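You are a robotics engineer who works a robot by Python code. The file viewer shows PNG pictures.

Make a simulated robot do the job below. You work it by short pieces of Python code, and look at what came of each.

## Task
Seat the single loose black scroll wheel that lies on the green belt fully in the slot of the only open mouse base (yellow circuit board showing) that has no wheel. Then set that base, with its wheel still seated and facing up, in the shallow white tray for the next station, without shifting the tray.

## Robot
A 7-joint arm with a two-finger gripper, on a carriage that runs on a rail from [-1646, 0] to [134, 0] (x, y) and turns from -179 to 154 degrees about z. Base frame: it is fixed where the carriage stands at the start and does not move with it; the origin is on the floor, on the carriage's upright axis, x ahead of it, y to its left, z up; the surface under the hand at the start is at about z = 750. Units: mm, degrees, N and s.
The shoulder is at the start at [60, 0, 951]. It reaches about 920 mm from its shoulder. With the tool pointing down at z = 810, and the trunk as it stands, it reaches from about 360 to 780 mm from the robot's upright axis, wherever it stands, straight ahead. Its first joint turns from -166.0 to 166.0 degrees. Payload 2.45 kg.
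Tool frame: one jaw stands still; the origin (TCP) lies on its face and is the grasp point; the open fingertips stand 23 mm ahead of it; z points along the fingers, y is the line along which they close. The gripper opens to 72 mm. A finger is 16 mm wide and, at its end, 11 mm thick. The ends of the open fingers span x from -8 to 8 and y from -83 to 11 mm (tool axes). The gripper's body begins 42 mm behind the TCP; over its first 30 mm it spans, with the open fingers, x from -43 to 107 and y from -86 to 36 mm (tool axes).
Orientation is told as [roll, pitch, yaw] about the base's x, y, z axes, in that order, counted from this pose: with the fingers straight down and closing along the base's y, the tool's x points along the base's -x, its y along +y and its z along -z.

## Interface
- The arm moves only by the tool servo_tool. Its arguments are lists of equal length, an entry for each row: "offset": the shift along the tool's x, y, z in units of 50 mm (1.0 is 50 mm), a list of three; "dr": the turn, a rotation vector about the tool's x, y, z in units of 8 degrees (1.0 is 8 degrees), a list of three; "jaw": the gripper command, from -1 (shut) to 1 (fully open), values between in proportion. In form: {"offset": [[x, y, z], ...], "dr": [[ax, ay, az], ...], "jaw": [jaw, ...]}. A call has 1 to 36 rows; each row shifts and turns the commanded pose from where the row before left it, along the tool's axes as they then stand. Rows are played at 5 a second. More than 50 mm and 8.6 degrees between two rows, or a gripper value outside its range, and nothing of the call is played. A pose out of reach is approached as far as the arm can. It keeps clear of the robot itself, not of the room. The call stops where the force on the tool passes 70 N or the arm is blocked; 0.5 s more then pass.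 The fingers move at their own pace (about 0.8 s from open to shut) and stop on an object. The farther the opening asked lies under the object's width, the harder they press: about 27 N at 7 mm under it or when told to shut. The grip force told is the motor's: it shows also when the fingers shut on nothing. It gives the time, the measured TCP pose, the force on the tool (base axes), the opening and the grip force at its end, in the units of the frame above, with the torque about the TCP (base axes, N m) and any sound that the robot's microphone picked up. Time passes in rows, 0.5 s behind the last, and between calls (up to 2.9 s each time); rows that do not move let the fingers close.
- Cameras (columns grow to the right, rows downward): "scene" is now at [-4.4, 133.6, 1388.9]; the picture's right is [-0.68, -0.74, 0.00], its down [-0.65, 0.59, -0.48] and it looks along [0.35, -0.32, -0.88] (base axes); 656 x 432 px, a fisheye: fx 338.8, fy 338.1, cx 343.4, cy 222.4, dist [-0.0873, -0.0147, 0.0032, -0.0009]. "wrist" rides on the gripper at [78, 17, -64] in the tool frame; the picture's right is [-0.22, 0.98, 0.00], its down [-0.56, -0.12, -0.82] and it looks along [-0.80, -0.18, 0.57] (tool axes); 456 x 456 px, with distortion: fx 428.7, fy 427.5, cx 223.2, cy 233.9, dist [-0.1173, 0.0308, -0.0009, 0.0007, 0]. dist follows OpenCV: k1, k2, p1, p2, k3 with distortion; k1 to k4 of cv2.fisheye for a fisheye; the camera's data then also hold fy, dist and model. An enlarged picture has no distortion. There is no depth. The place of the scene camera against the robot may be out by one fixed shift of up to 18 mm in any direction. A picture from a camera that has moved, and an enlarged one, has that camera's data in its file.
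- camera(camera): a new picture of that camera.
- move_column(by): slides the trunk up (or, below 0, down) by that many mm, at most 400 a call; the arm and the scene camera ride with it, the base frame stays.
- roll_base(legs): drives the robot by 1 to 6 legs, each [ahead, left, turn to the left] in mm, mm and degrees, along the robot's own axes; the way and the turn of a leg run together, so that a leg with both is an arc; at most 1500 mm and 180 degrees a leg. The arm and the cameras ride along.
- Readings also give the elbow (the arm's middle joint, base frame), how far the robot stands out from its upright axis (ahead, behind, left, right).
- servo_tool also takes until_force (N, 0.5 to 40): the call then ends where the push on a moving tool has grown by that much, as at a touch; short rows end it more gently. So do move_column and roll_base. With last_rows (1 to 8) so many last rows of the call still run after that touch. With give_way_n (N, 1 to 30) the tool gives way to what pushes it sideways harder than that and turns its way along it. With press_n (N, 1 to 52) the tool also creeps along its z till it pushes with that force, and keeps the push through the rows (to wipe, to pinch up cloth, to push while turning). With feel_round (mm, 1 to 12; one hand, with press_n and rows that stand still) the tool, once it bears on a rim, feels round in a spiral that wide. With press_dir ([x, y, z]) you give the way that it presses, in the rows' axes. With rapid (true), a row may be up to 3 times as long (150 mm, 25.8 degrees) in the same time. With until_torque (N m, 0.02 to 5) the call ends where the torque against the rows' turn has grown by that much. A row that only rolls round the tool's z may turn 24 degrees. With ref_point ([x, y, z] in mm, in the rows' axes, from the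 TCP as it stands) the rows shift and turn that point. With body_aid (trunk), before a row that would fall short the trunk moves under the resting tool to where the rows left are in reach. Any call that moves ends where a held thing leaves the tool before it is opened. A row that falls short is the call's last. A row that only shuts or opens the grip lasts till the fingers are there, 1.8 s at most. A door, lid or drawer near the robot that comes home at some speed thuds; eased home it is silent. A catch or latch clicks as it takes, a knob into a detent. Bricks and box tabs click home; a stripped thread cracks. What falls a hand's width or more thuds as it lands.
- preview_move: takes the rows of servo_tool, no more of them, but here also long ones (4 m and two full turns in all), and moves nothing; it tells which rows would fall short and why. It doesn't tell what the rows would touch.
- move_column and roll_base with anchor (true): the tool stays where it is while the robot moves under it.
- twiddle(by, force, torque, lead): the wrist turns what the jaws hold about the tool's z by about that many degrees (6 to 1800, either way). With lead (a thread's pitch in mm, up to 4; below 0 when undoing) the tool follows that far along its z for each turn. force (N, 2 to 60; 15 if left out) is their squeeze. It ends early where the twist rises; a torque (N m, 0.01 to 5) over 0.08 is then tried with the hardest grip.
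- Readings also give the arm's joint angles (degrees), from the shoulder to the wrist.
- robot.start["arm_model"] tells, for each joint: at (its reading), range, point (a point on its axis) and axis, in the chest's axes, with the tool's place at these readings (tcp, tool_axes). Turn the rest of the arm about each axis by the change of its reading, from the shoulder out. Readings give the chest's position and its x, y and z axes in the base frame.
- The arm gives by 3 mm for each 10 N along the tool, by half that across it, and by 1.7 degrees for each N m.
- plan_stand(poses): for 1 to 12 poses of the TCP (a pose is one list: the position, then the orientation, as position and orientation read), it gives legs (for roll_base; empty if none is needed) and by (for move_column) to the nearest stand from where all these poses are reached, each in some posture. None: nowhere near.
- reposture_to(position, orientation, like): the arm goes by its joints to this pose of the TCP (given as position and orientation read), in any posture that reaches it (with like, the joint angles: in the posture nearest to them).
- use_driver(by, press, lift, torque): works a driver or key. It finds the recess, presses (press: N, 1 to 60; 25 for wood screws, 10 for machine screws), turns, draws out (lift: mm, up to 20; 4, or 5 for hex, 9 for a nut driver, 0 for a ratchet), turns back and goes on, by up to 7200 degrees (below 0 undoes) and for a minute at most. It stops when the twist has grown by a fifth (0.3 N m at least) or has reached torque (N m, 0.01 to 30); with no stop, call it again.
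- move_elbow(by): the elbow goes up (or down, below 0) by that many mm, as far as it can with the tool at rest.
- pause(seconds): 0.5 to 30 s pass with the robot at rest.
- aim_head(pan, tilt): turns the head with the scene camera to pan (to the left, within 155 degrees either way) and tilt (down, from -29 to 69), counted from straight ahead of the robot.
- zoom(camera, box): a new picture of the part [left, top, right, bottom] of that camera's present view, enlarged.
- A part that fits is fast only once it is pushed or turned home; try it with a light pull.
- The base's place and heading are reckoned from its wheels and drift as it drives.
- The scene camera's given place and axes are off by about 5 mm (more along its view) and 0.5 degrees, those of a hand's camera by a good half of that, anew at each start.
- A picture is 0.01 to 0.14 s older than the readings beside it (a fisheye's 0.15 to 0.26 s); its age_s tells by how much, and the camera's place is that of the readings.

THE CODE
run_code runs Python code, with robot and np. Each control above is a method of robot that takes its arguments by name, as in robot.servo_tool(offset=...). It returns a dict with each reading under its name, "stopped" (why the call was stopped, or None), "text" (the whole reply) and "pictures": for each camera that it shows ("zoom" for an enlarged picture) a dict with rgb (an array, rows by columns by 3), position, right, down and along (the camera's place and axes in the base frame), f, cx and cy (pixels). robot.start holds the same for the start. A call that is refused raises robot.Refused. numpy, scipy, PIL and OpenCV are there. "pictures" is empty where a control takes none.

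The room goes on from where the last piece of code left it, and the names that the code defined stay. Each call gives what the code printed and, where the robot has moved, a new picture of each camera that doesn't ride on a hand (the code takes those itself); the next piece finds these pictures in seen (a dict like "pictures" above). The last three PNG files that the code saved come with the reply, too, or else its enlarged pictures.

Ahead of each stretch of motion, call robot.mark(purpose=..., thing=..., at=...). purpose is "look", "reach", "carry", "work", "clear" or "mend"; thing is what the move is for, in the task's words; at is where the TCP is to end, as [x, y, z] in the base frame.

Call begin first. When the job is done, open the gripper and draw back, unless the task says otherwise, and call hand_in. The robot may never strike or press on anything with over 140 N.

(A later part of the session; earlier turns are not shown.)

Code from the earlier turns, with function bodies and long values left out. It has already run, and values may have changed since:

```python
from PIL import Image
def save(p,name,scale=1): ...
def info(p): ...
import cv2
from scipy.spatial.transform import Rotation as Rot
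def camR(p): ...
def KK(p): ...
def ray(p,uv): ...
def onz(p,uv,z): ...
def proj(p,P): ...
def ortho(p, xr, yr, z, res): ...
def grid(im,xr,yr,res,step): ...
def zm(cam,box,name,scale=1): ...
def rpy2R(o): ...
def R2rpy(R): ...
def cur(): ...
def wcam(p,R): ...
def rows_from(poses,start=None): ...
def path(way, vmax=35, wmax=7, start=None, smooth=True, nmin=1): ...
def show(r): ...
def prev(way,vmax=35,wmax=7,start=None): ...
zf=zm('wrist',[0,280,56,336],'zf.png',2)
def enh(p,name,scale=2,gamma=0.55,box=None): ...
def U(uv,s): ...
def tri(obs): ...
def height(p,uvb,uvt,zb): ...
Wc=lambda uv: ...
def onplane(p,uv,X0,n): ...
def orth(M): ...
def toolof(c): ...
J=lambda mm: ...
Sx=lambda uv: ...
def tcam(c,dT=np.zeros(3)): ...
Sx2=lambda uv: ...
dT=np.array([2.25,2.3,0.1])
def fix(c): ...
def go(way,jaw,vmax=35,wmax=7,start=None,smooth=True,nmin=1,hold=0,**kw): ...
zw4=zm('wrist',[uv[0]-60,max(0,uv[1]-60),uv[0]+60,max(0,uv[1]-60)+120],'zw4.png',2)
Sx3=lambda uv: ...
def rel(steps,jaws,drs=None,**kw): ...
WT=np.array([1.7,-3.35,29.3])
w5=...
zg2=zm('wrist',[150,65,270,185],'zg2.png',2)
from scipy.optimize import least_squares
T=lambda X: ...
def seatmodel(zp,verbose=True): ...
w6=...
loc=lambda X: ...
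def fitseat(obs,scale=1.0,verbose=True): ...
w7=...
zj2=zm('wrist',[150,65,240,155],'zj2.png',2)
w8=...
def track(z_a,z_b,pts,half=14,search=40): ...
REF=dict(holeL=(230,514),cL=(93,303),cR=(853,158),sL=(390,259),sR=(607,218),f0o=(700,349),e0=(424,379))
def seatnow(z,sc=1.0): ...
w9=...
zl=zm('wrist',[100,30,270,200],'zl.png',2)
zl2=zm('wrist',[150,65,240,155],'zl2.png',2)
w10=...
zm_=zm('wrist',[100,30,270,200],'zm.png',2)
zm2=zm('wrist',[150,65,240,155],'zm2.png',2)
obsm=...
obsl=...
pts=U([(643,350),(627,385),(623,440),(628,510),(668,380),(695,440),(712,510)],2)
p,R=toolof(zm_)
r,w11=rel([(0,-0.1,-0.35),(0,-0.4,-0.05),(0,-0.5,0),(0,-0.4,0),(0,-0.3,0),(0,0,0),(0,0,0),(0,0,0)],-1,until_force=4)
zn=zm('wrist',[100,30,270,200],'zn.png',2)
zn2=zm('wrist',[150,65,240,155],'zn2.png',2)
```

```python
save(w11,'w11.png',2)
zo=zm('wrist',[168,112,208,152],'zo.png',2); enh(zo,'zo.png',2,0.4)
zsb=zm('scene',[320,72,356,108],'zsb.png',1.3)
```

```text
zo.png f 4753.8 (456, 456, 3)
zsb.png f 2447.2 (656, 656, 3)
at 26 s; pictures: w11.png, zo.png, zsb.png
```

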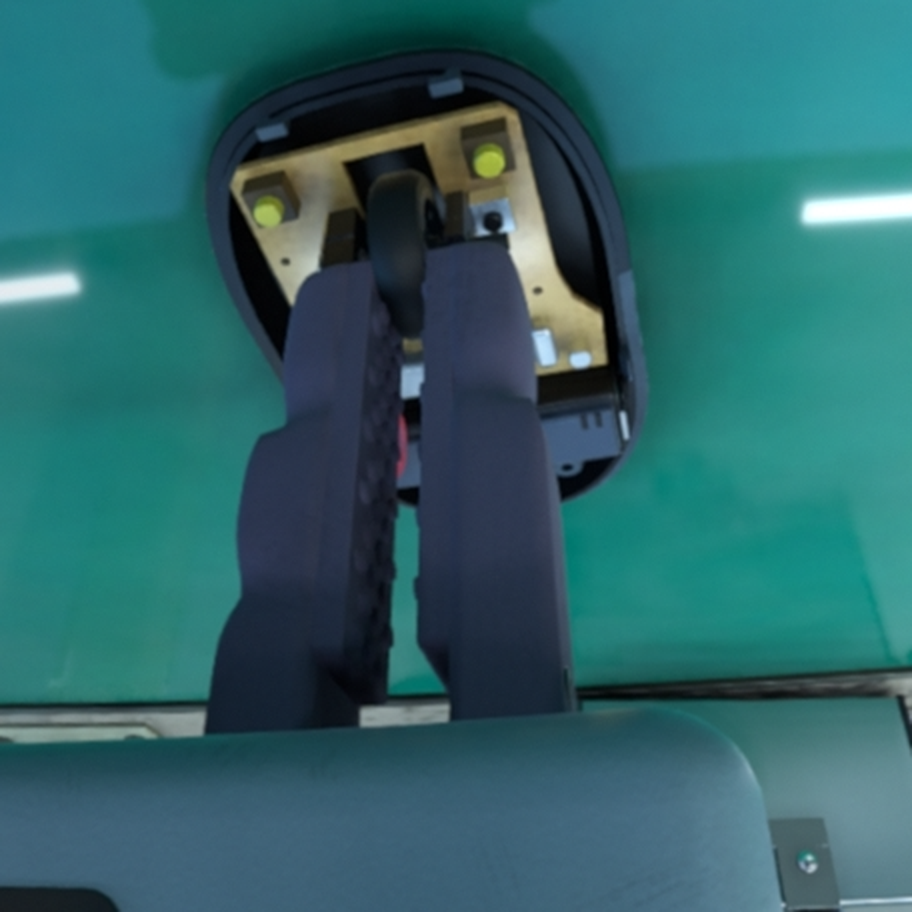

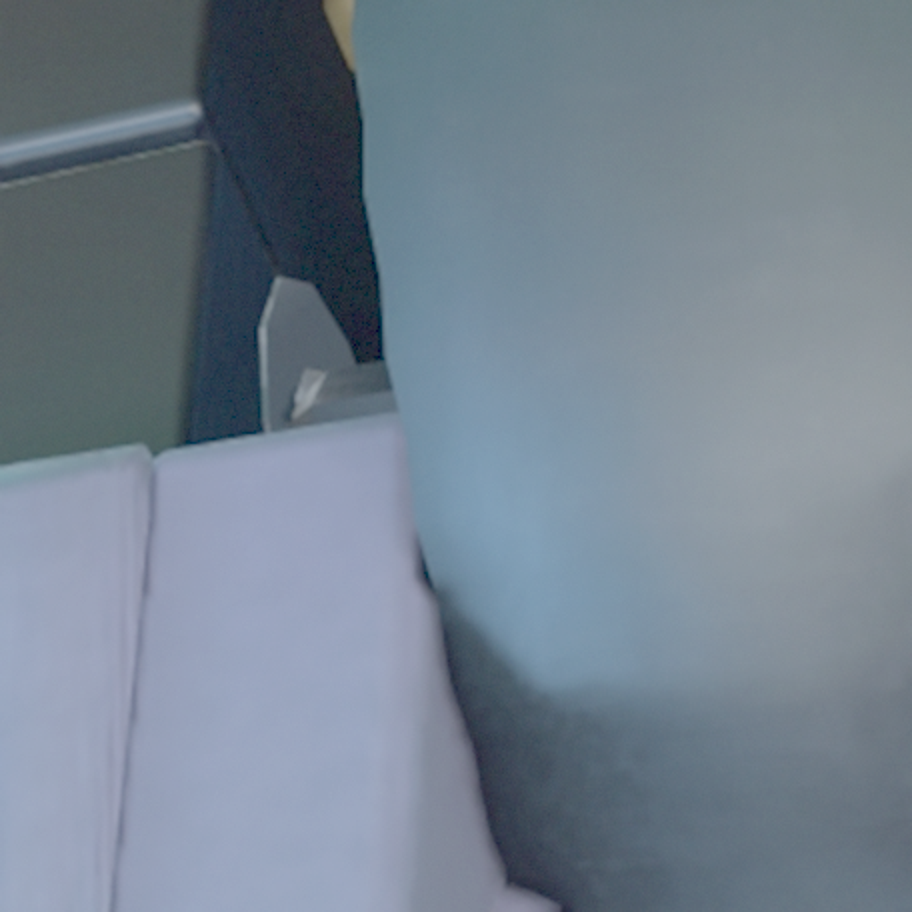

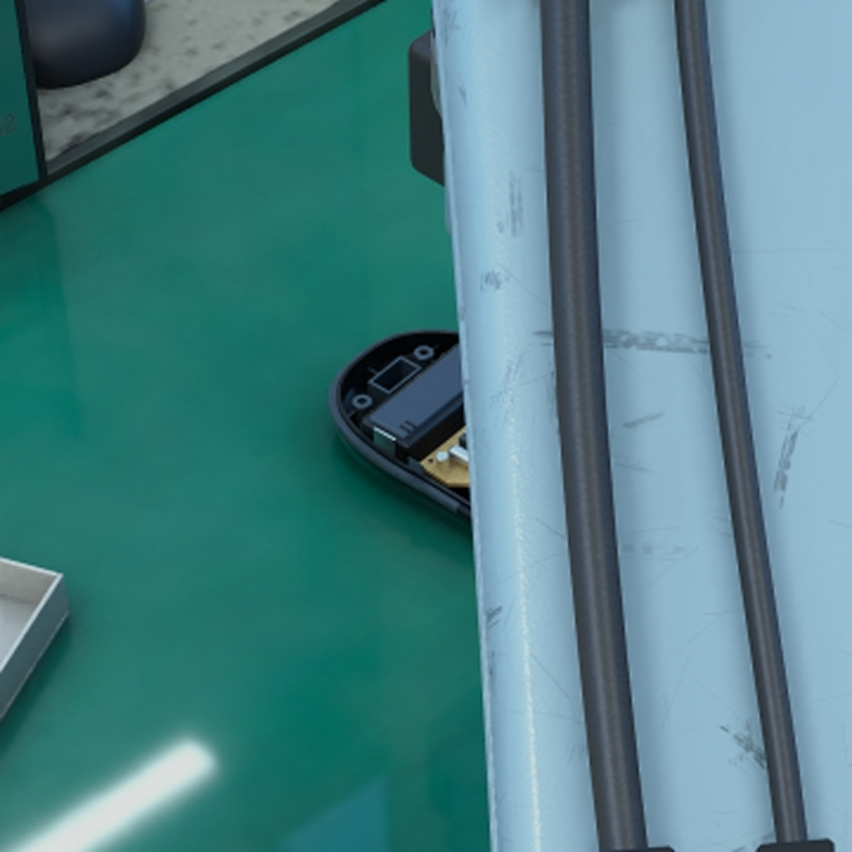

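```python
def gray(c): return cv2.cvtColor(c['rgb'],cv2.COLOR_RGB2GRAY).astype(np.float32)
def shift(ca,cb,box,init=(0,0)):
    a_=cv2.GaussianBlur(gray(ca),(0,0),0.8); b_=cv2.GaussianBlur(gray(cb),(0,0),0.8)
    from scipy.ndimage import map_coordinates
    yy,xx=np.mgrid[box[1]:box[3],box[0]:box[2]]; t=a_[yy,xx].ravel(); t=(t-t.mean())/t.std()
    def res(s):
        v=map_coordinates(b_,[yy.ravel()+s[1],xx.ravel()+s[0]],order=3,mode='nearest').astype(float); return (v-v.mean())/v.std()-t
    return least_squares(res,np.array(init,float)+0.3,diff_step=None,x_scale=1,jac=lambda s:np.c_[(res(s+[.05,0])-res(s-[.05,0]))/.1,(res(s+[0,.05])-res(s-[0,.05]))/.1]).x
boxes=dict(lampR=(392,92,418,120),lampL=(22,128,48,156),screw=(394,404,424,442),cornerR=(425,328,450,362),edgeL=(40,346,90,366))
for n,c in dict(w6=w6,w7=w7,w8=w8,w9=w9,w10=w10,w11=w11).items():
    print(n,{k:shift(w11,c,b,(0,-8 if n=='w6' and 'lamp' not in k else -3 if n in('w7','w8') and 'lamp' not in k else 0)).round(2).tolist() for k,b in boxes.items()})
print(tri([(fix(w5),U((800,792),2)),(fix(w11),U((808,862),2))]))
```

```text
w6 {'lampR': [-3.98, -1.42], 'lampL': [-1.11, -1.38], 'screw': [2.52, -9.72], 'cornerR': [-10.8, -8.12], 'edgeL': [-4.56, -7.92]}
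w7 {'lampR': [-2.73, -0.0], 'lampL': [-1.49, 0.08], 'screw': [-7.74, -2.77], 'cornerR': [-7.25, -1.8], 'edgeL': [-4.42, -1.95]}
w8 {'lampR': [-2.66, -0.06], 'lampL': [-1.46, -0.03], 'screw': [-7.74, -2.8], 'cornerR': [-7.24, -1.81], 'edgeL': [-4.53, -2.05]}
w9 {'lampR': [-2.11, 0.45], 'lampL': [-2.14, 0.52], 'screw': [-6.48, 1.93], 'cornerR': [-5.69, 1.8], 'edgeL': [-5.64, 1.23]}
w10 {'lampR': [-0.54, 0.36], 'lampL': [-0.67, 0.37], 'screw': [-2.21, 1.3], 'cornerR': [-1.8, 1.24], 'edgeL': [-1.71, 0.97]}
w11 {'lampR': [-0.0, -0.0], 'lampL': [-0.0, 0.0], 'screw': [-0.0, -0.0], 'cornerR': [0.0, -0.0], 'edgeL': [-0.0, -0.0]}
(array([ 766.52, -305.99,  813.24]), [0.12, 0.12])
at 26 s; pictures: none, as the robot has not moved
```

```python
c0=fix(w11); p11,R11=toolof(w11)
cen=dict(lampR=(404,106),lampL=(36,142),screw=(406,424),cornerR=(442,346),edgeL=(65,356))
P3=dict(screw=np.array([766.5,-306,813.2]),cornerR=onz(c0,cen['cornerR'],753),edgeL=onz(c0,cen['edgeL'],751))
SH={n:{k:shift(w11,c,b,(0,-3 if n in('w7','w8') and 'lamp' not in k else 0)) for k,b in boxes.items()} for n,c in dict(w7=w7,w8=w8,w9=w9,w10=w10).items()}
def motion(sh,zl_=0):
    Q=dict(P3); Q['lampR']=onz(c0,cen['lampR'],zl_); Q['lampL']=onz(c0,cen['lampL'],zl_)
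    def res(x):
        Rr=Rot.from_rotvec(np.radians(x[3:])).as_matrix(); c=dict(c0); piv=p11+R11@WT
        c['position']=piv+R11@x[:3]+Rr@(c0['position']-piv)
        for k in('right','down','along'): c[k]=Rr@c0[k]
        return np.r_[np.concatenate([(proj(c,Q[k])[0]-proj(c0,Q[k])[0]-sh[k])/0.06 for k in sh]),x[3:]/0.015]
    s=least_squares(res,np.zeros(6)); return s.x,np.sqrt(np.mean(s.fun**2))
for zl_ in (-200,0,100,200):
    print(zl_)
    for n in SH: x,e=motion(SH[n],zl_); print('  ',n,x[:3],x[3:].round(3).tolist(),round(e,2))
```

```text
-200
   w7 [ 0.57  4.36 -2.15] [0.074, 0.008, 0.061] 2.58
   w8 [ 0.43  4.37 -2.13] [0.064, 0.003, 0.062] 2.51
   w9 [-0.48  4.15  0.98] [0.058, 0.012, 0.077] 2.45
   w10 [0.19 1.42 0.66] [0.011, 0.01, 0.02] 1.05
0
   w7 [ 0.52  4.48 -2.18] [0.052, 0.015, 0.034] 1.72
   w8 [ 0.38  4.5  -2.16] [0.042, 0.011, 0.035] 1.68
   w9 [-0.52  4.28  1.  ] [0.036, 0.007, 0.05] 1.68
   w10 [0.17 1.46 0.68] [0.003, 0.004, 0.011] 0.84
100
   w7 [ 0.48  4.57 -2.2 ] [0.036, 0.02, 0.015] 1.28
   w8 [ 0.34  4.59 -2.18] [0.025, 0.016, 0.016] 1.28
   w9 [-0.55  4.37  1.  ] [0.019, 0.004, 0.03] 1.2
   w10 [0.16 1.49 0.7 ] [-0.003, -0.001, 0.004] 0.73
200
   w7 [ 0.44  4.68 -2.23] [0.013, 0.027, -0.009] 1.34
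   w8 [ 0.3   4.7  -2.21] [0.002, 0.024, -0.009] 1.43
   w9 [-0.59  4.49  1.01] [-0.005, 0.001, 0.004] 0.98
   w10 [0.14 1.53 0.72] [-0.011, -0.007, -0.005] 0.7
at 26 s; pictures: none, as the robot has not moved
```

```python
robot.mark(purpose="mend",thing="scroll wheel: set its axle back on the fork's floor, square to the base",at=(p11+R11@[-0.6,0.1,1.0]).tolist())
r,w12=rel([(-0.2,0.05,0.2),(-0.2,0.05,0.3),(-0.1,0,0.3),(0,0,0.3),(0,0,0.3),(0,0,0.3),(0,0,0.3),(0,0,0.3),(0,0,0.3),(0,0,0),(0,0,0)],-1,drs=[(0,0,-0.8),(0,0,-1.0),(0,0,-0.7)]+[(0,0,0)]*8,until_force=2.5,ref_point=[1.5,-3.2,29.3])
zp1=zm('wrist',[100,30,270,200],'zn.png',2); enh(zp1,'zn.png',2,0.55)
zp2=zm('wrist',[150,65,240,155],'zn2.png',2); enh(zp2,'zn2.png',2,0.5)
seatnow(zp1,1.009)
def bg(c):
    x,e=motion({k:shift(w11,c,b) for k,b in boxes.items()},170); print('hand vs w11',x[:3],x[3:].round(3).tolist(),round(e,2))
def bg2(c):
    # de-rotate picture c into w11's orientation, then measure translation
    Rr=orth(camR(c))@orth(camR(w11)).T
    Q=dict(P3); Q['lampR']=onz(c0,cen['lampR'],170); Q['lampL']=onz(c0,cen['lampL'],170)
    cf=fix(c); pred={k:proj(cf,Q[k])[0]-proj(c0,Q[k])[0] for k in Q}
    use=[k for k in Q if boxes[k][2]+pred[k][0]<456 and boxes[k][0]+pred[k][0]>0]
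    sh={k:shift(w11,c,boxes[k],pred[k]) for k in use}; r0=Rot.from_matrix(Rr).as_rotvec(degrees=True)
    def res(x):
        Rr=Rot.from_rotvec(np.radians(x[3:])).as_matrix(); cc=dict(c0); piv=p11+R11@WT
        cc['position']=piv+R11@x[:3]+Rr@(c0['position']-piv)
        for k in('right','down','along'): cc[k]=Rr@c0[k]
        return np.r_[np.concatenate([(proj(cc,Q[k])[0]-proj(c0,Q[k])[0]-sh[k])/0.08 for k in sh]),x[3:5]/0.03,(x[5]-r0[2])/0.1]
    s=least_squares(res,np.r_[0,0,0,r0]); print(use,'wheel vs w11',s.x[:3],s.x[3:],np.sqrt(np.mean(s.fun**2)).round(2))
bg2(w12)
```

```text
11 rows; t: 29.2 | position: [540.8, -398.3, 796.1] | orientation: [0.1, -0.1, 7.5] | ft_force: [0.2, -0.6, 0.6] | mean force: [0.29, 0.52, 2.57] | torque: [0.01, 0.02, -0.03] | finger_gap: 6.7 | grip_force: 26.2 | joint angles: [37.3, 54.2, -4.2, 75.9, -11.1, 58.4, -65.7] | elbow: [337.4, -216.4, 1156.7] | joints allow a turn about the tool's z of: [320.0, -130.0] | stopped in row 11: the force on the tool changed by as much as was asked; the commanded pose now lies on the row's line, as far along as the tool got
tool [ 541.23 -398.13  797.28] [-0.1  -0.04  7.44]
zn.png f 1099.4 (456, 456, 3)
zn2.png f 2090.2 (456, 456, 3)
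{'holeL': (-3, 34), 'cL': (-12, 35), 'cR': (-3, 15), 'sL': (-9, 28), 'sR': (-7, 23), 'f0o': (-1, 22)}
scale 1.009 pose [ 539.65 -402.24  761.05    8.08] seat in tool [ 1.82 -3.8  28.83] rms px 0.46
['screw', 'cornerR', 'edgeL', 'lampR', 'lampL'] wheel vs w11 [-1.12 -0.62  0.96] [0.   0.05 2.18] 2.17
at 29 s; pictures: scene, zn.png, zn2.png
```

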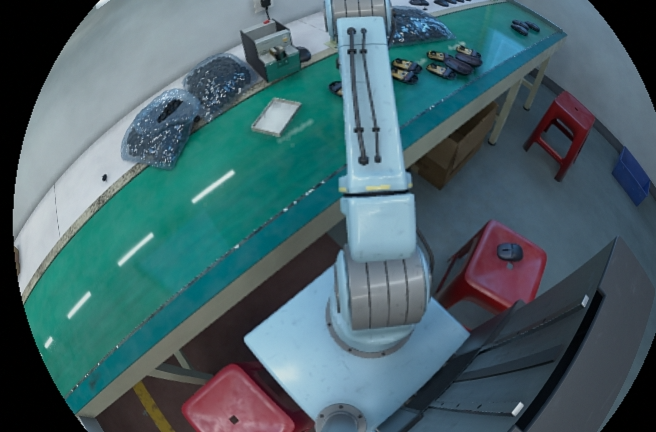

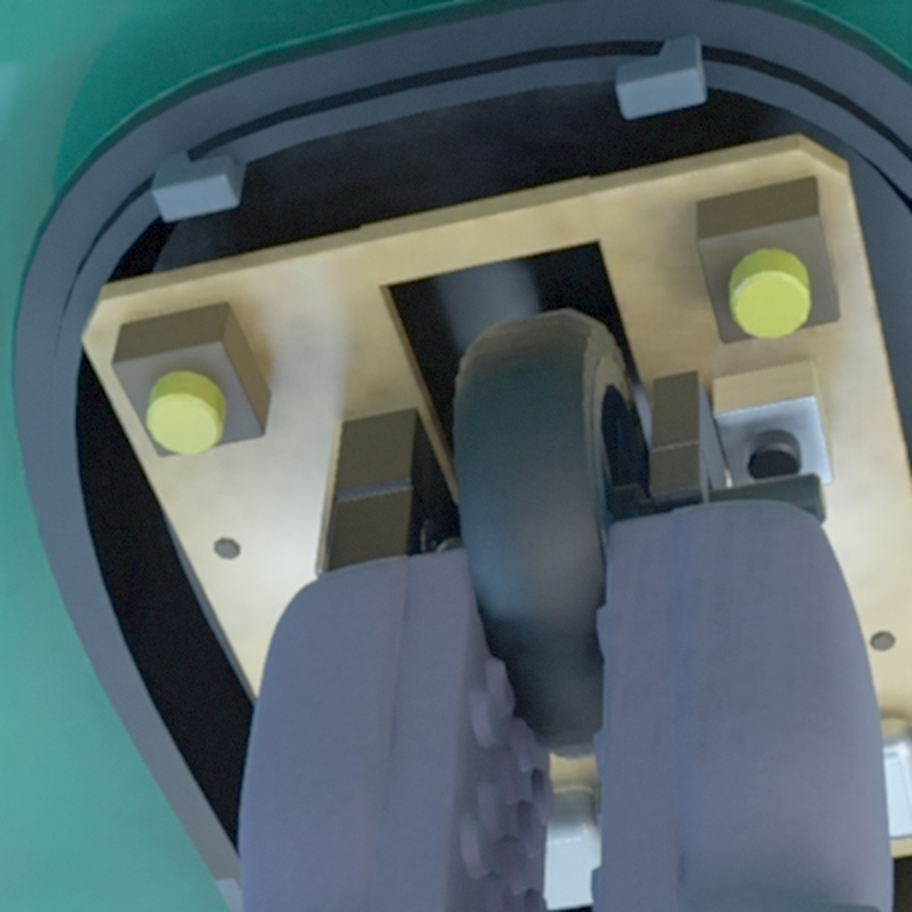

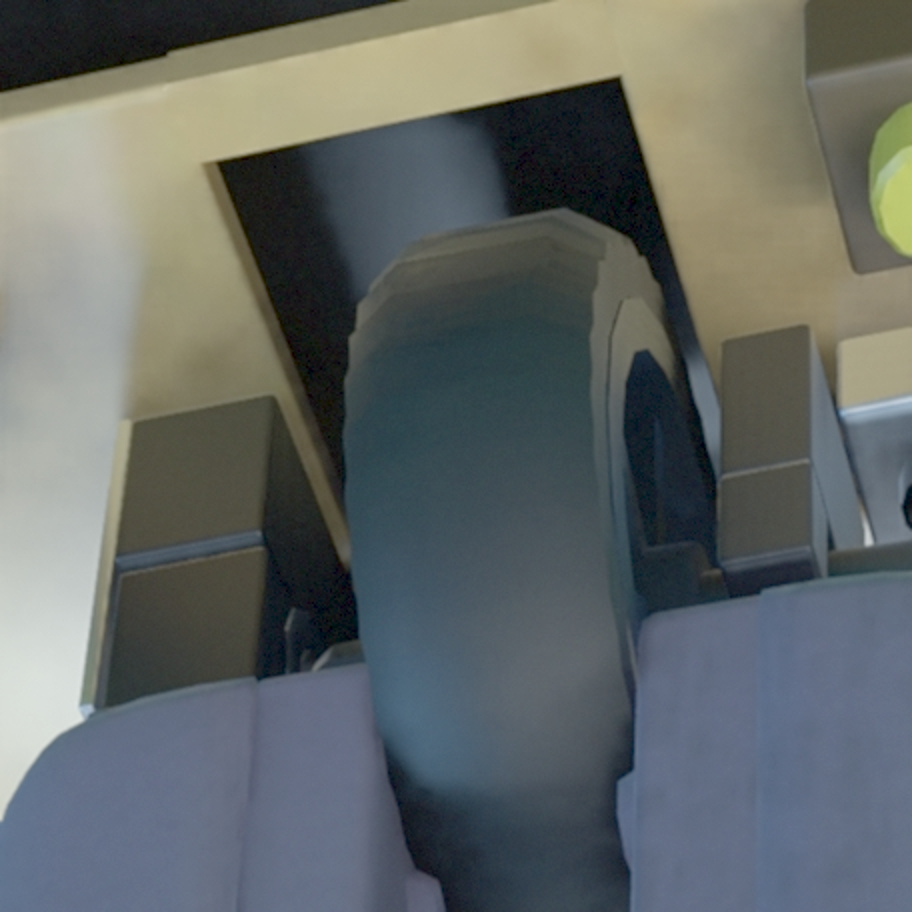

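```python
p,R=toolof(w12)
robot.mark(purpose="work",thing="scroll wheel: push its stub home into the encoder",at=(p+R@[0,-2.8,0]).tolist())
r,w13=rel([(0,-0.1,0.6),(0,-0.4,0.3),(0,-0.5,0.1),(0,-0.6,0.1),(0,-0.6,0),(0,-0.5,0),(0,-0.4,0),(0,-0.2,0),(0,0,0),(0,0,0),(0,0,0)],-1,until_force=7)
zq1=zm('wrist',[100,30,270,200],'zn.png',2); enh(zq1,'zn.png',2,0.55)
zq2=zm('wrist',[150,65,240,155],'zn2.png',2); enh(zq2,'zn2.png',2,0.5)
seatnow(zq1,1.009); bg2(w13)
```

```text
11 rows; t: 31.6 | position: [540.2, -400.6, 796.3] | orientation: [0.1, -0.1, 7.5] | ft_force: [-0.4, 1.7, 5.3] | mean force: [-0.51, 2.32, 4.76] | torque: [0.02, 0.05, -0.01] | finger_gap: 6.7 | grip_force: 26.0 | joint angles: [37.6, 54.6, -4.1, 75.2, -11.2, 58.9, -66.0] | elbow: [337.1, -215.4, 1152.7] | joints allow a turn about the tool's z of: [320.0, -130.0]
tool [ 541.05 -399.56  796.81] [-0.01 -0.15  7.48]
zn.png f 1099.4 (456, 456, 3)
zn2.png f 2090.2 (456, 456, 3)
{'holeL': (13, 32), 'cL': (5, 33), 'cR': (16, 11), 'sL': (8, 24), 'sR': (11, 19), 'f0o': (17, 19)}
scale 1.009 pose [ 539.39 -402.63  760.57    8.2 ] seat in tool [ 1.82 -2.8  28.82] rms px 0.42
['screw', 'cornerR', 'edgeL', 'lampR', 'lampL'] wheel vs w11 [-1.87 -2.99  1.11] [0.04 0.04 2.13] 2.03
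at 32 s; pictures: scene, zn.png, zn2.png
```

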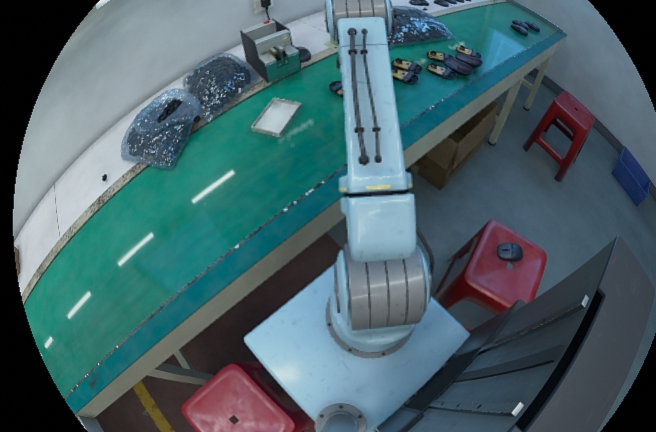

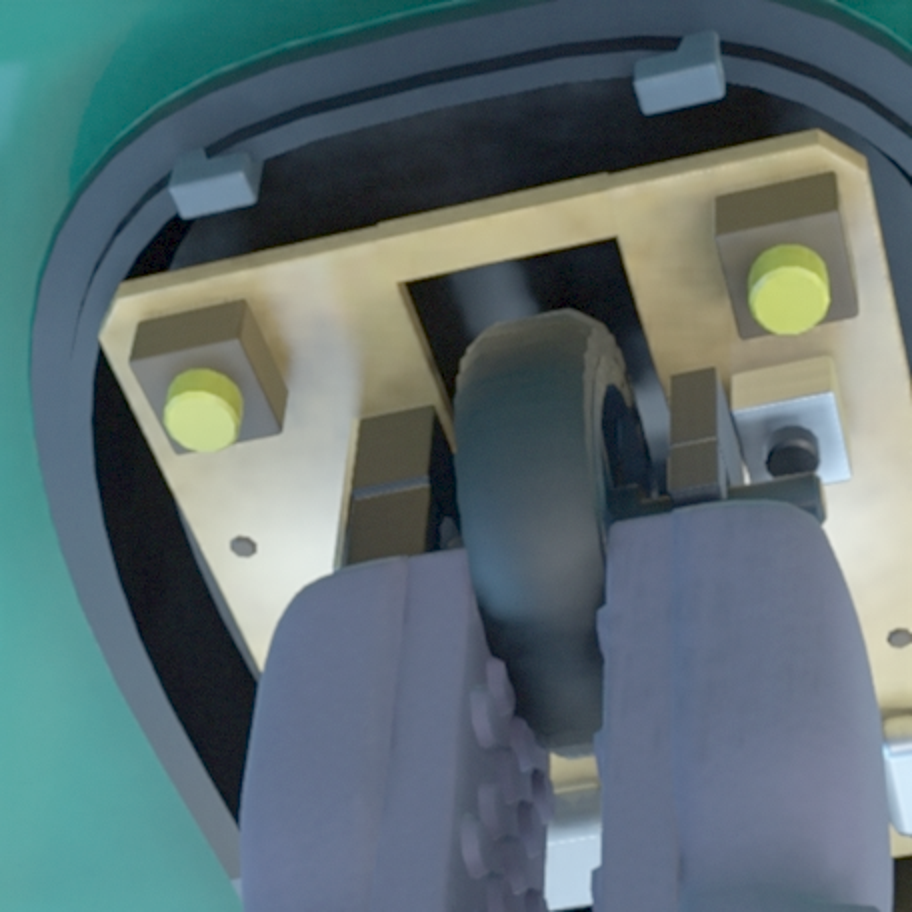

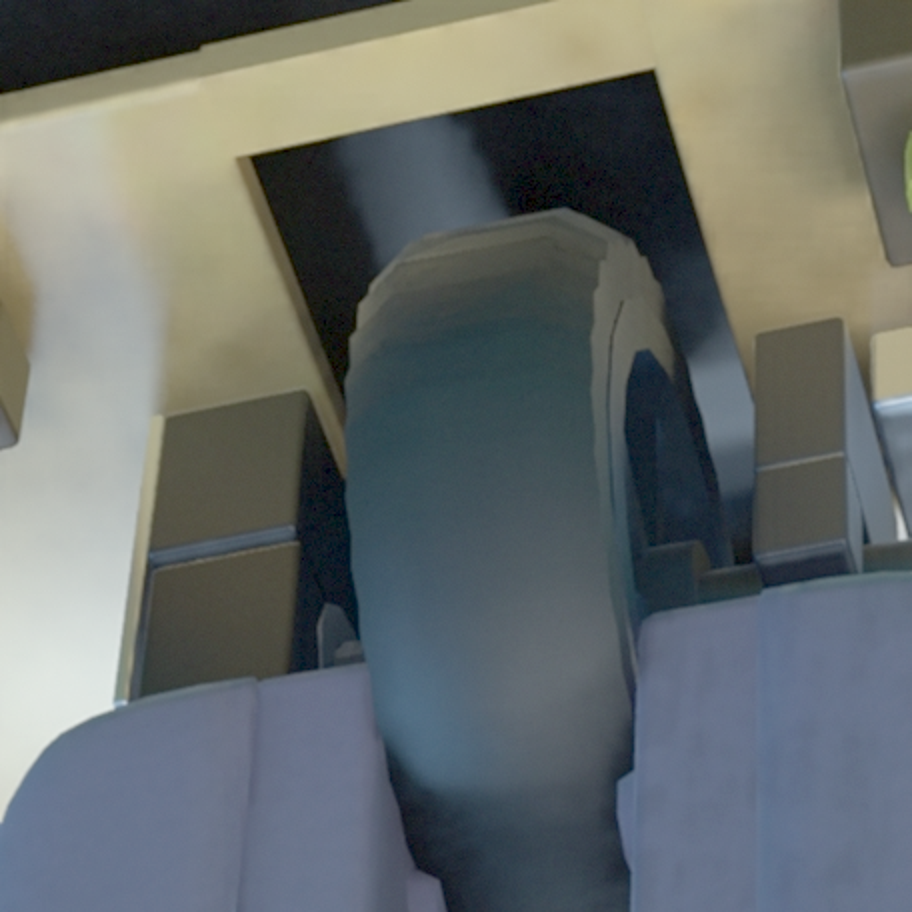

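```python
p,R=toolof(w13)
robot.mark(purpose="work",thing="scroll wheel: level its axle and push its stub home into the encoder",at=(p+R@[0,-0.6,-0.2]).tolist())
r,w14=rel([(0,-0.1,-0.3),(0,-0.2,-0.3),(0,-0.3,-0.2),(0,-0.4,0),(0,-0.4,0),(0,0,0),(0,0,0),(0,0,0)],-1,drs=[(0.4,0,0),(0.5,0,0),(0.45,0,0),(0.3,0,0),(0.15,0,0)]+[(0,0,0)]*3,until_force=7,ref_point=[1.5,5,30.7])
zr1=zm('wrist',[100,30,270,200],'zn.png',2); enh(zr1,'zn.png',2,0.55)
zr2=zm('wrist',[150,65,240,155],'zn2.png',2); enh(zr2,'zn2.png',2,0.5)
seatnow(zr1,1.009)
```

```text
8 rows; t: 33.4 | position: [541.9, -401.2, 795.8] | orientation: [-1.4, 0.0, 7.4] | ft_force: [-0.6, 0.4, -0.6] | mean force: [-0.05, 0.13, 0.12] | torque: [-0.01, 0.01, 0.0] | finger_gap: 6.7 | grip_force: 26.2 | joint angles: [36.9, 54.2, -4.8, 76.1, -11.3, 57.0, -64.8] | elbow: [342.2, -214.0, 1159.8] | joints allow a turn about the tool's z of: [320.0, -130.0]
tool [ 540.61 -401.37  796.82] [-1.59 -0.01  7.37]
zn.png f 1099.4 (456, 456, 3)
zn2.png f 2090.2 (456, 456, 3)
{'holeL': (24, 24), 'cL': (15, 25), 'cR': (22, 7), 'sL': (15, 18), 'sR': (17, 14), 'f0o': (24, 15)}
scale 1.009 pose [ 538.84 -404.96  760.47    8.81] seat in tool [ 1.92 -2.5  29.02] rms px 0.37
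at 33 s; pictures: scene, zn.png, zn2.png
```

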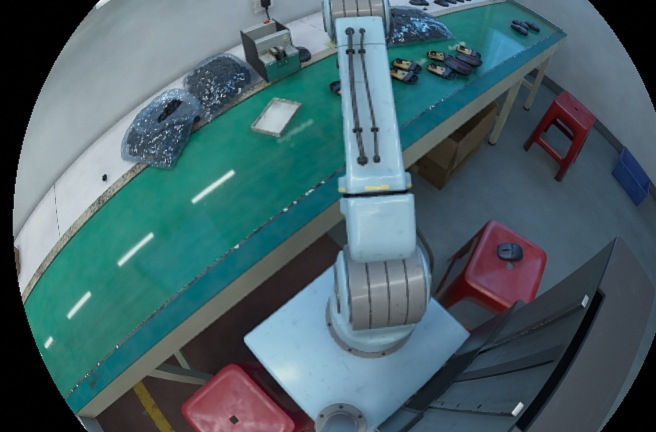

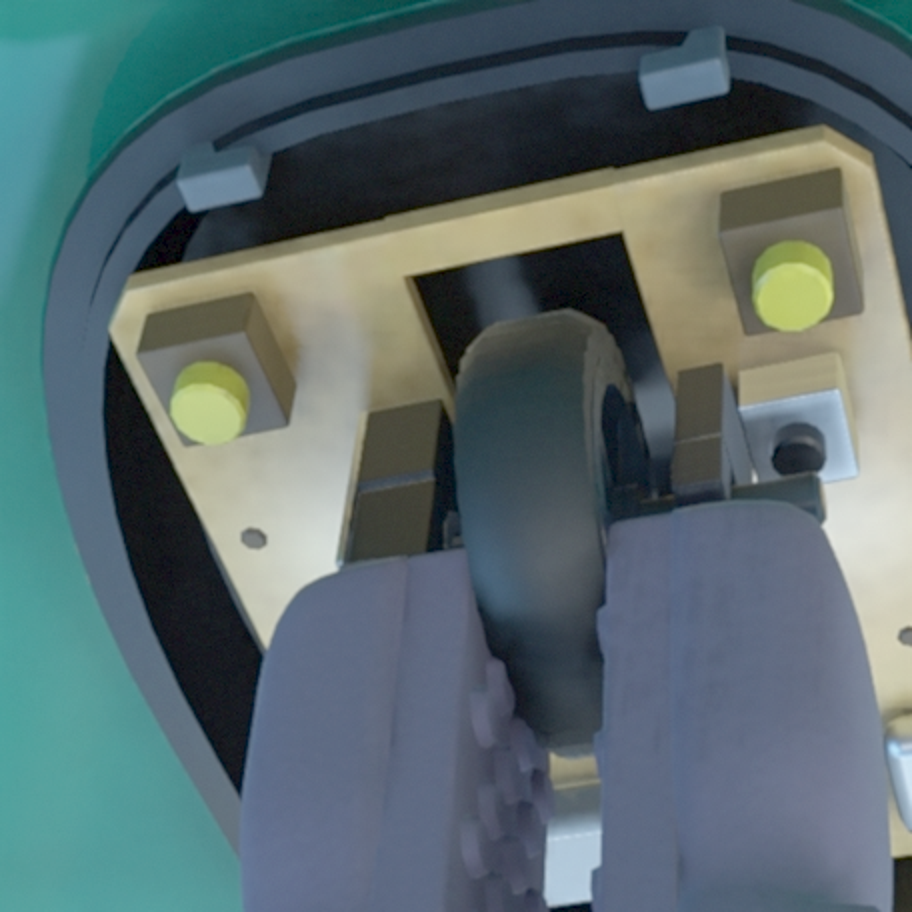

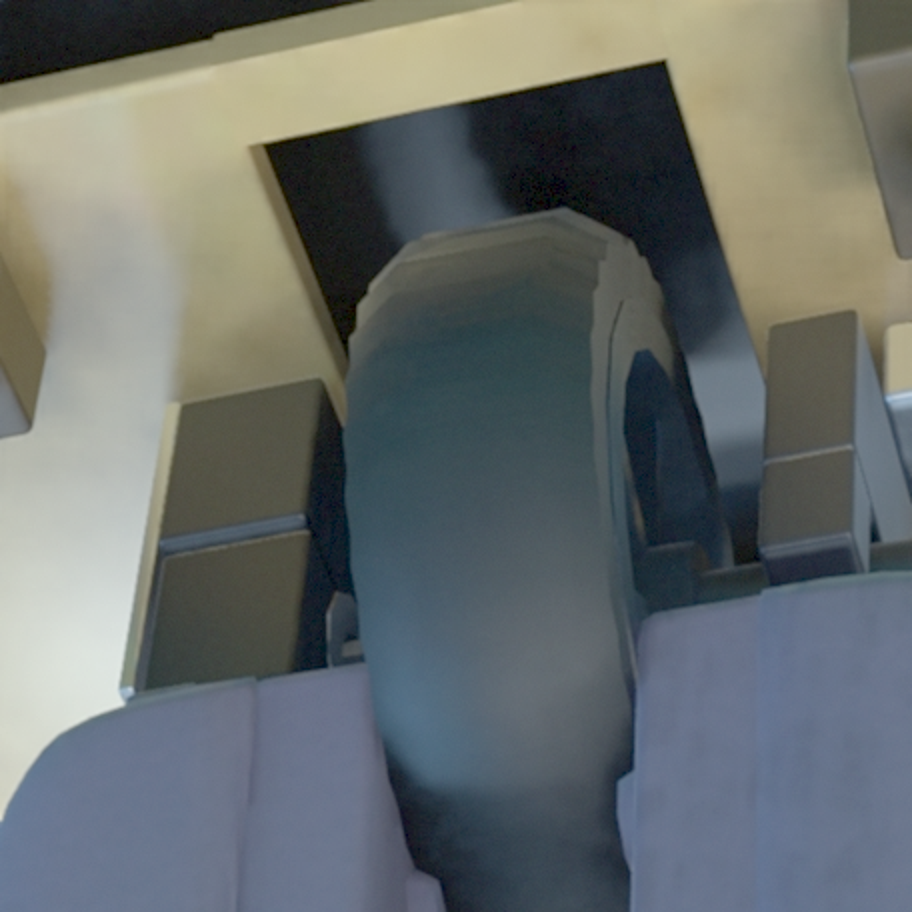

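```python
c=tcam(zr2,dT)
print('band',onz(c,U([(413,243),(565,208)],2),35.85))
print('chamfer',onz(c,U([(357,305),(632,243)],2),35.2))
c=tcam(zg2,dT); print('rim outer top',onz(c,U((478,225),2),29.3+9.3*0.57),'rim inner top',onz(c,U((483,265),2),29.3+7.65*0.58),'boss',onz(c,U((525,407),2),29.3+2.35*.62))
# free-standing views
c=fix(zw4); p,R=toolof(zw4); T=lambda X:(X-p)@R
print('zw4 near band',T(onz(c,U([(243,200),(345,177)],2),761-11.7*np.sin(np.radians(31.5)))))
print('zw4 far band',T(onz(c,U([(360,793),(458,776)],2),761+11.7*np.sin(np.radians(41.5)))))
print('zw4 rim',T(onz(c,U([(395,242)],2),761-9.3*np.sin(np.radians(32.5)))),T(onz(c,U([(402,275)],2),761-7.65*np.sin(np.radians(33)))))
print('zw4 tip,hub,stub',T(onz(c,U([(691,427),(456,473),(178,528)],2),761)))
im=(255*(zf['rgb']/255.)**0.5).astype(np.uint8); Image.fromarray(im).crop((0,120,260,360)).resize((1040,960),Image.BICUBIC).save('zf_e.png')
```

```text
band [[11.05 -4.9  35.85]
 [11.21 -0.48 35.85]]
chamfer [[ 9.89 -6.85 35.2 ]
 [10.16  1.18 35.2 ]]
rim outer top [ 8.84  0.92 34.6 ] rim inner top [ 7.72  0.85 33.74] boss [ 3.37  1.44 30.76]
zw4 near band [[12.15 -7.37 46.42]
 [12.22 -3.21 46.45]]
zw4 far band [[-6.46 -7.28 32.57]
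 [-6.46 -3.11 32.59]]
zw4 rim [ 9.76 -1.82 45.34] [ 8.82 -1.76 44.51]
zw4 tip,hub,stub [[  2.39   8.49  40.39]
 [  2.35  -1.12  40.35]
 [  2.27 -12.84  40.29]]
at 33 s; pictures: zf_e.png
```

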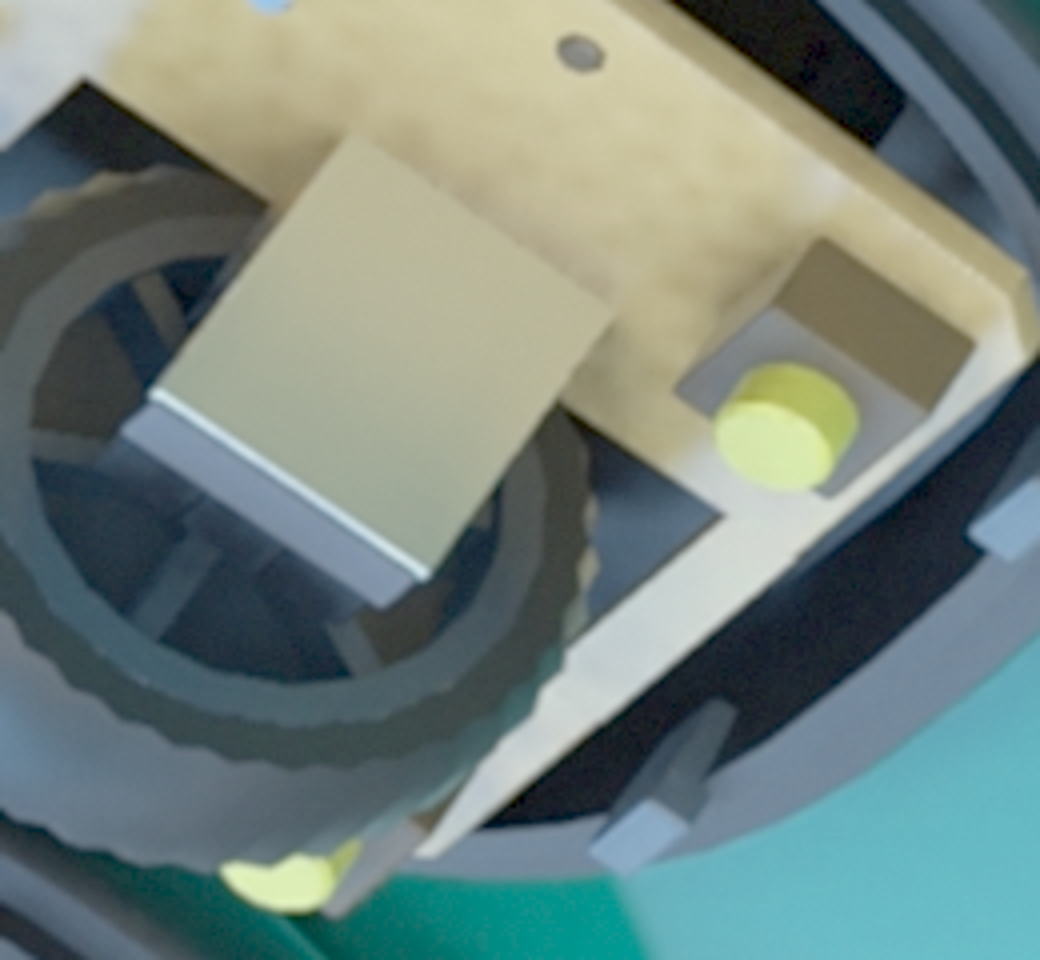

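```python
p,R=toolof(w14)
robot.mark(purpose="reach",thing="scroll wheel's axle end and the encoder's back, to press the wheel home",at=(p+R@[0,13.5,8]).tolist())
r,w15=rel([(0,0,0),(0,1.5,0),(0,4,0),(0,4.5,0),(0,2.5,0),(0,1.0,0),(0,0,0)],[J(20),J(26),J(32),J(32),J(32),J(32),J(32)],drs=[(0,0,0),(-0.2,0,-0.1),(-0.5,0,-0.4),(-0.5,0,-0.4),(-0.3,0,-0.3),(-0.1,0,0),(0,0,0)],ref_point=[1.5,0,23])
save(w15,'w15.png',2)
zs1=zm('wrist',[50,40,220,210],'zn.png',2); enh(zs1,'zn.png',2,0.55)
zs2=zm('wrist',[108,78,218,188],'zn2.png',2); enh(zs2,'zn2.png',2,0.5)
```

```text
7 rows; t: 35.2 | position: [539.1, -389.4, 794.6] | orientation: [-0.3, -0.3, 8.7] | ft_force: [0.2, 0.0, 0.4] | torque: [-0.01, -0.02, 0.04] | finger_gap: 31.6 | grip_force: 0.0 | joint angles: [36.9, 53.2, -3.7, 78.4, -10.8, 56.1, -65.5] | elbow: [337.1, -209.7, 1164.3] | joints allow a turn about the tool's z of: [330.0, -130.0]
tool [ 539.07 -388.42  796.41] [-0.46 -0.34  8.71]
zn.png f 1093.4 (456, 456, 3)
zn2.png f 1715.5 (456, 456, 3)
at 35 s; pictures: scene, w15.png, zn.png, zn2.png
```

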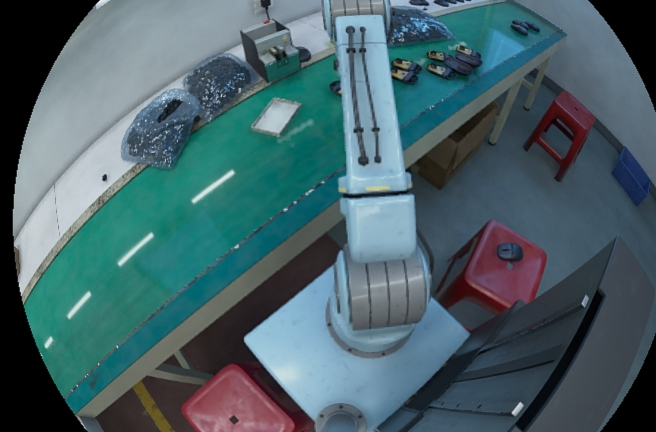

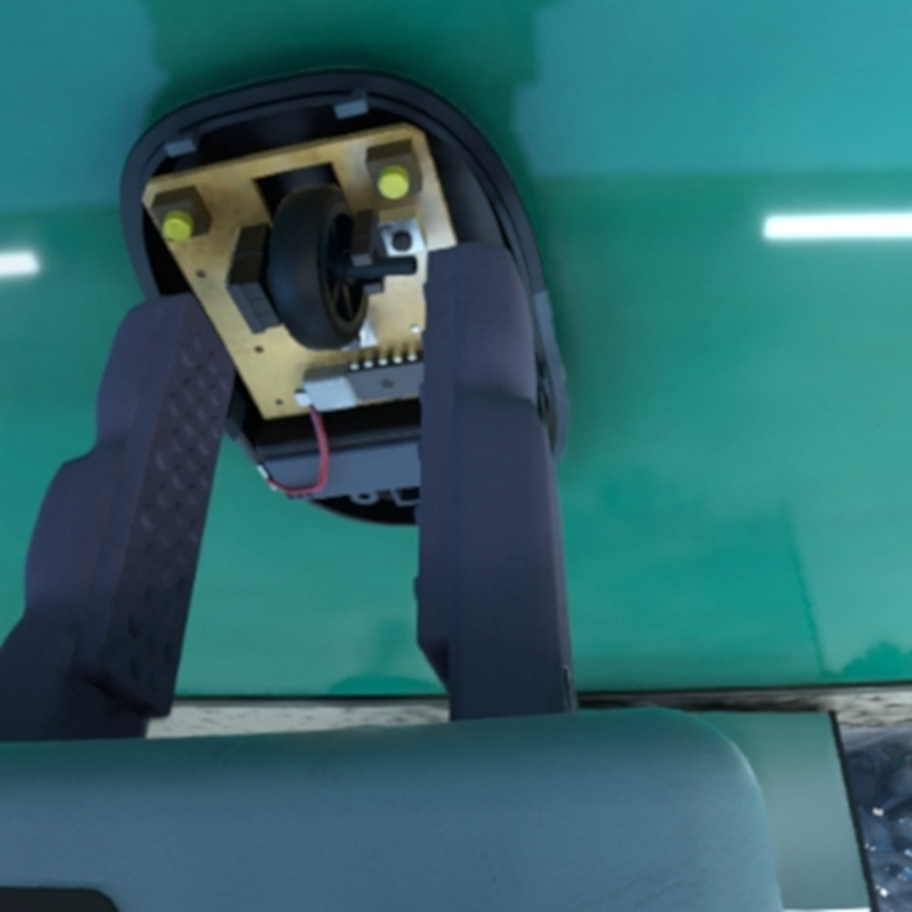

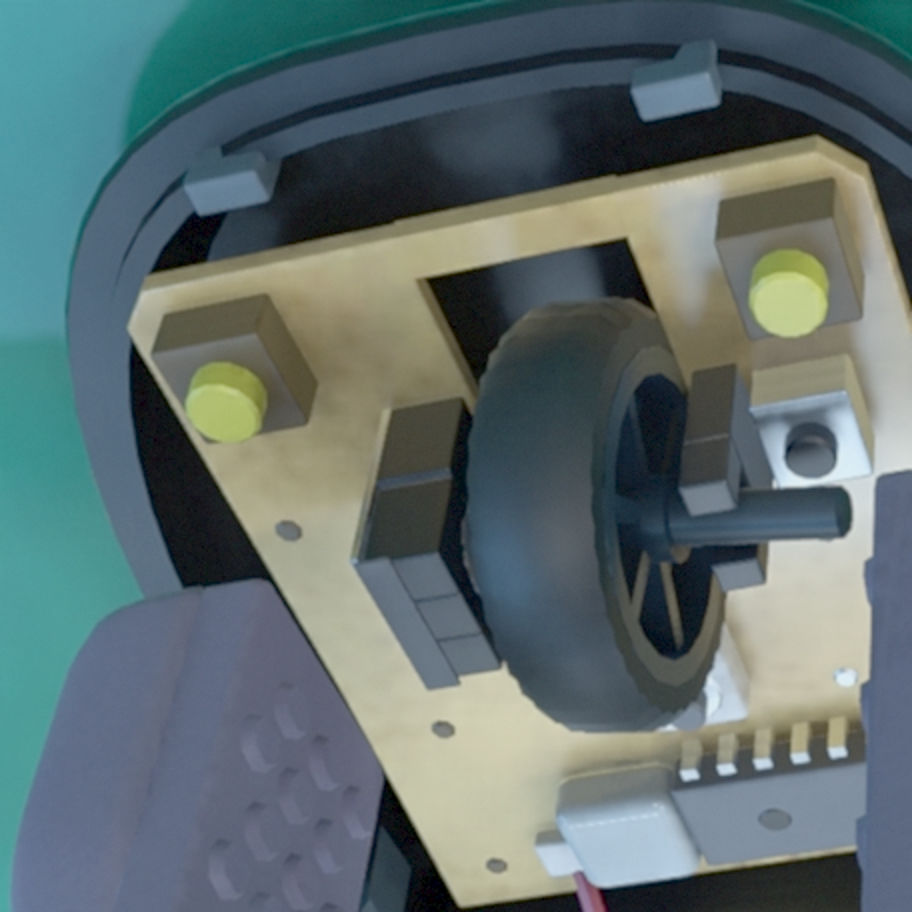

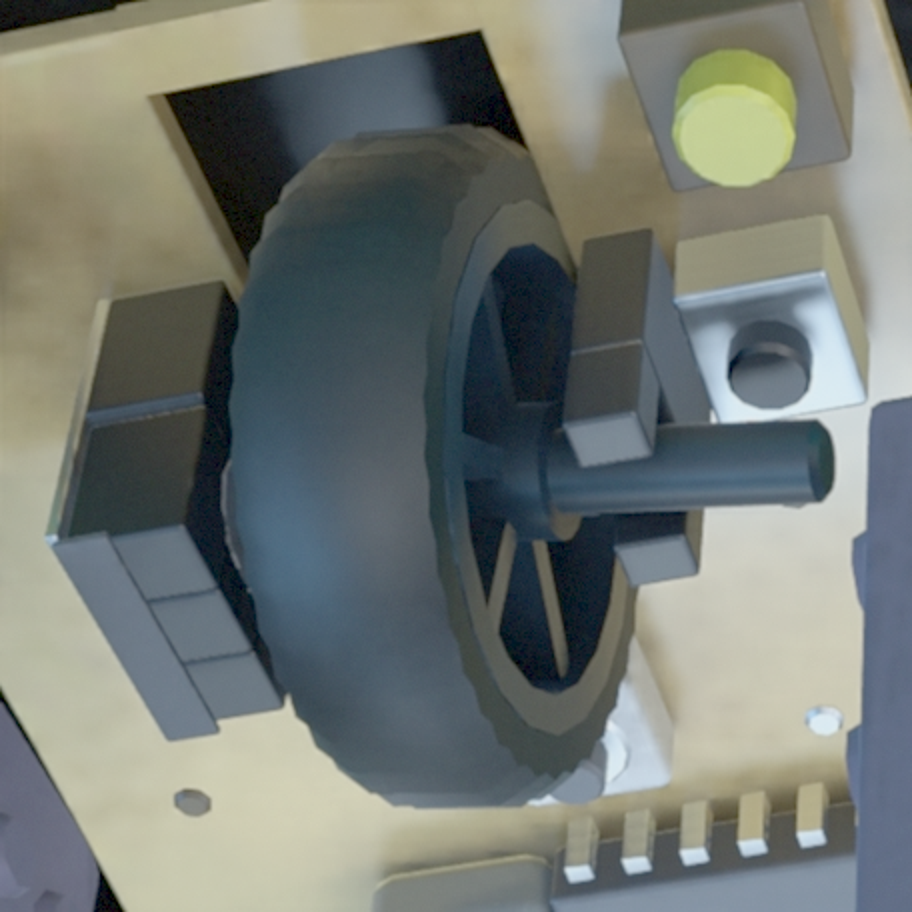

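```python
obs15=[(zs1,dict(holeL=(288,530),cL=(127,327),cR=(868,176))),(zs2,dict(sL=(147,96),sR=(481,29),f0i=(584,240),f0o=(652,228),e0=(222,281),e0o=(98,301),ffi=(572,353),ffo=(642,341),fti=(562,429),fto=(636,415),ef=(203,393),et=(47,540),eti=(184,524)))]
x15,seat15=fitseat(obs15,1.009); M15=Rot.from_euler('z',x15[3],degrees=True).as_matrix()
def circ(C,ax,off,r,n=180):
    ax=ax/np.linalg.norm(ax); e1=np.cross(ax,[0,0,1.]); e1/=np.linalg.norm(e1); e2=np.cross(ax,e1); t=np.linspace(0,2*np.pi,n)
    return C+ax*off+r*(np.cos(t)[:,None]*e1+np.sin(t)[:,None]*e2)
def dpoly(pts,poly):
    a=poly[:-1][None];b=poly[1:][None];q=pts[:,None]; t=np.clip(((q-a)*(b-a)).sum(-1)/((b-a)**2).sum(-1),0,1)
    return np.linalg.norm(q-a-t[...,None]*(b-a),axis=-1).min(1)
def sd(pts,poly):
    h=cv2.convexHull(poly.astype(np.float32)); return np.array([cv2.pointPolygonTest(h,(float(a),float(b)),True) for a,b in pts])
from scipy.spatial import ConvexHull
def sd(pts,poly):
    h=ConvexHull(poly); return (pts@h.equations[:,:2].T+h.equations[:,2]).max(1)
def wheelparts(c,C,ax):
    pr=lambda L:np.concatenate([proj(c,circ(C,ax,o,r)) for o,r in L])
    return dict(tyre=pr([(-2.1,11.7),(2.1,11.7),(-3.5,10.75),(3.5,10.75)]),rin=pr([(3.46,7.6)]),rout=pr([(3.46,9.1)]),axle=pr([(4.1,1.42),(13.4,1.42),(13.73,1.1)]),stub=pr([(-4.1,1.1),(-7.2,1.1),(-7.6,0.7)]))
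def fitwheel(z,xs,pts,init,name='fit.png'):
    c=fix(z); Mx=Rot.from_euler('z',xs[3],degrees=True).as_matrix()
    def pose(x): return xs[:3]+Mx@x[:3], Mx@np.array([np.sin(np.radians(x[3])),1,np.sin(np.radians(x[4]))])
    def res(x):
        P=wheelparts(c,*pose(x)); return np.concatenate([sd(U(pts[k],2),P[k]) for k in pts])
    s=least_squares(res,init,diff_step=1e-4); C,ax=pose(s.x); ax/=np.linalg.norm(ax)
    L=lambda X:(X-xs[:3])@Mx
    print('wheel in base',s.x,'rms',np.sqrt(np.mean(s.fun**2)).round(2),'stub tip',L(C-7.6*ax),'axle tip',L(C+13.73*ax),'at fork',L(C+(7.8-s.x[1])*ax))
    p,R=toolof(z); print('wheel in tool',(C-p)@R,ax@R)
    im=cv2.resize((255*(z['rgb']/255.)**0.5).astype(np.uint8),None,fx=2,fy=2,interpolation=cv2.INTER_CUBIC)
    for k,P in wheelparts(c,C,ax).items():
        h=ConvexHull(P); cv2.polylines(im,[((P[h.vertices]+0.5)*2-0.5).round().astype(np.int32)],True,(255,0,0),1)
    Image.fromarray(im).save(name); return s.x,C,ax
pts=dict(tyre=[(355,131),(468,124),(290,182),(245,290),(232,380),(236,530),(262,630),(305,725),(390,805),(500,806),(595,752),(628,650),(525,150),(560,225)],
 rin=[(530,243),(490,280),(468,360),(463,450),(475,560),(505,645),(555,692),(595,665),(612,590)],
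 axle=[(670,424),(740,422),(810,420),(570,515),(690,510),(810,503),(834,462)])
xw,C15,ax15=fitwheel(zs2,x15,pts,[0.3,1,6,0.1,10])
```

```text
scale 1.009 pose [ 538.97 -405.38  760.99    8.97] seat in tool [  2.53 -16.5   28.12] rms px 0.74
wheel in base [0.68 0.72 6.25 2.5  6.91] rms 2.43 stub tip [ 0.35 -6.82  5.35] axle tip [ 1.27 14.34  7.89] at fork [0.98 7.74 7.1 ]
wheel in tool [  2.17 -15.79  29.28] [-0.04  0.99 -0.13]
at 35 s; pictures: fit.png
```

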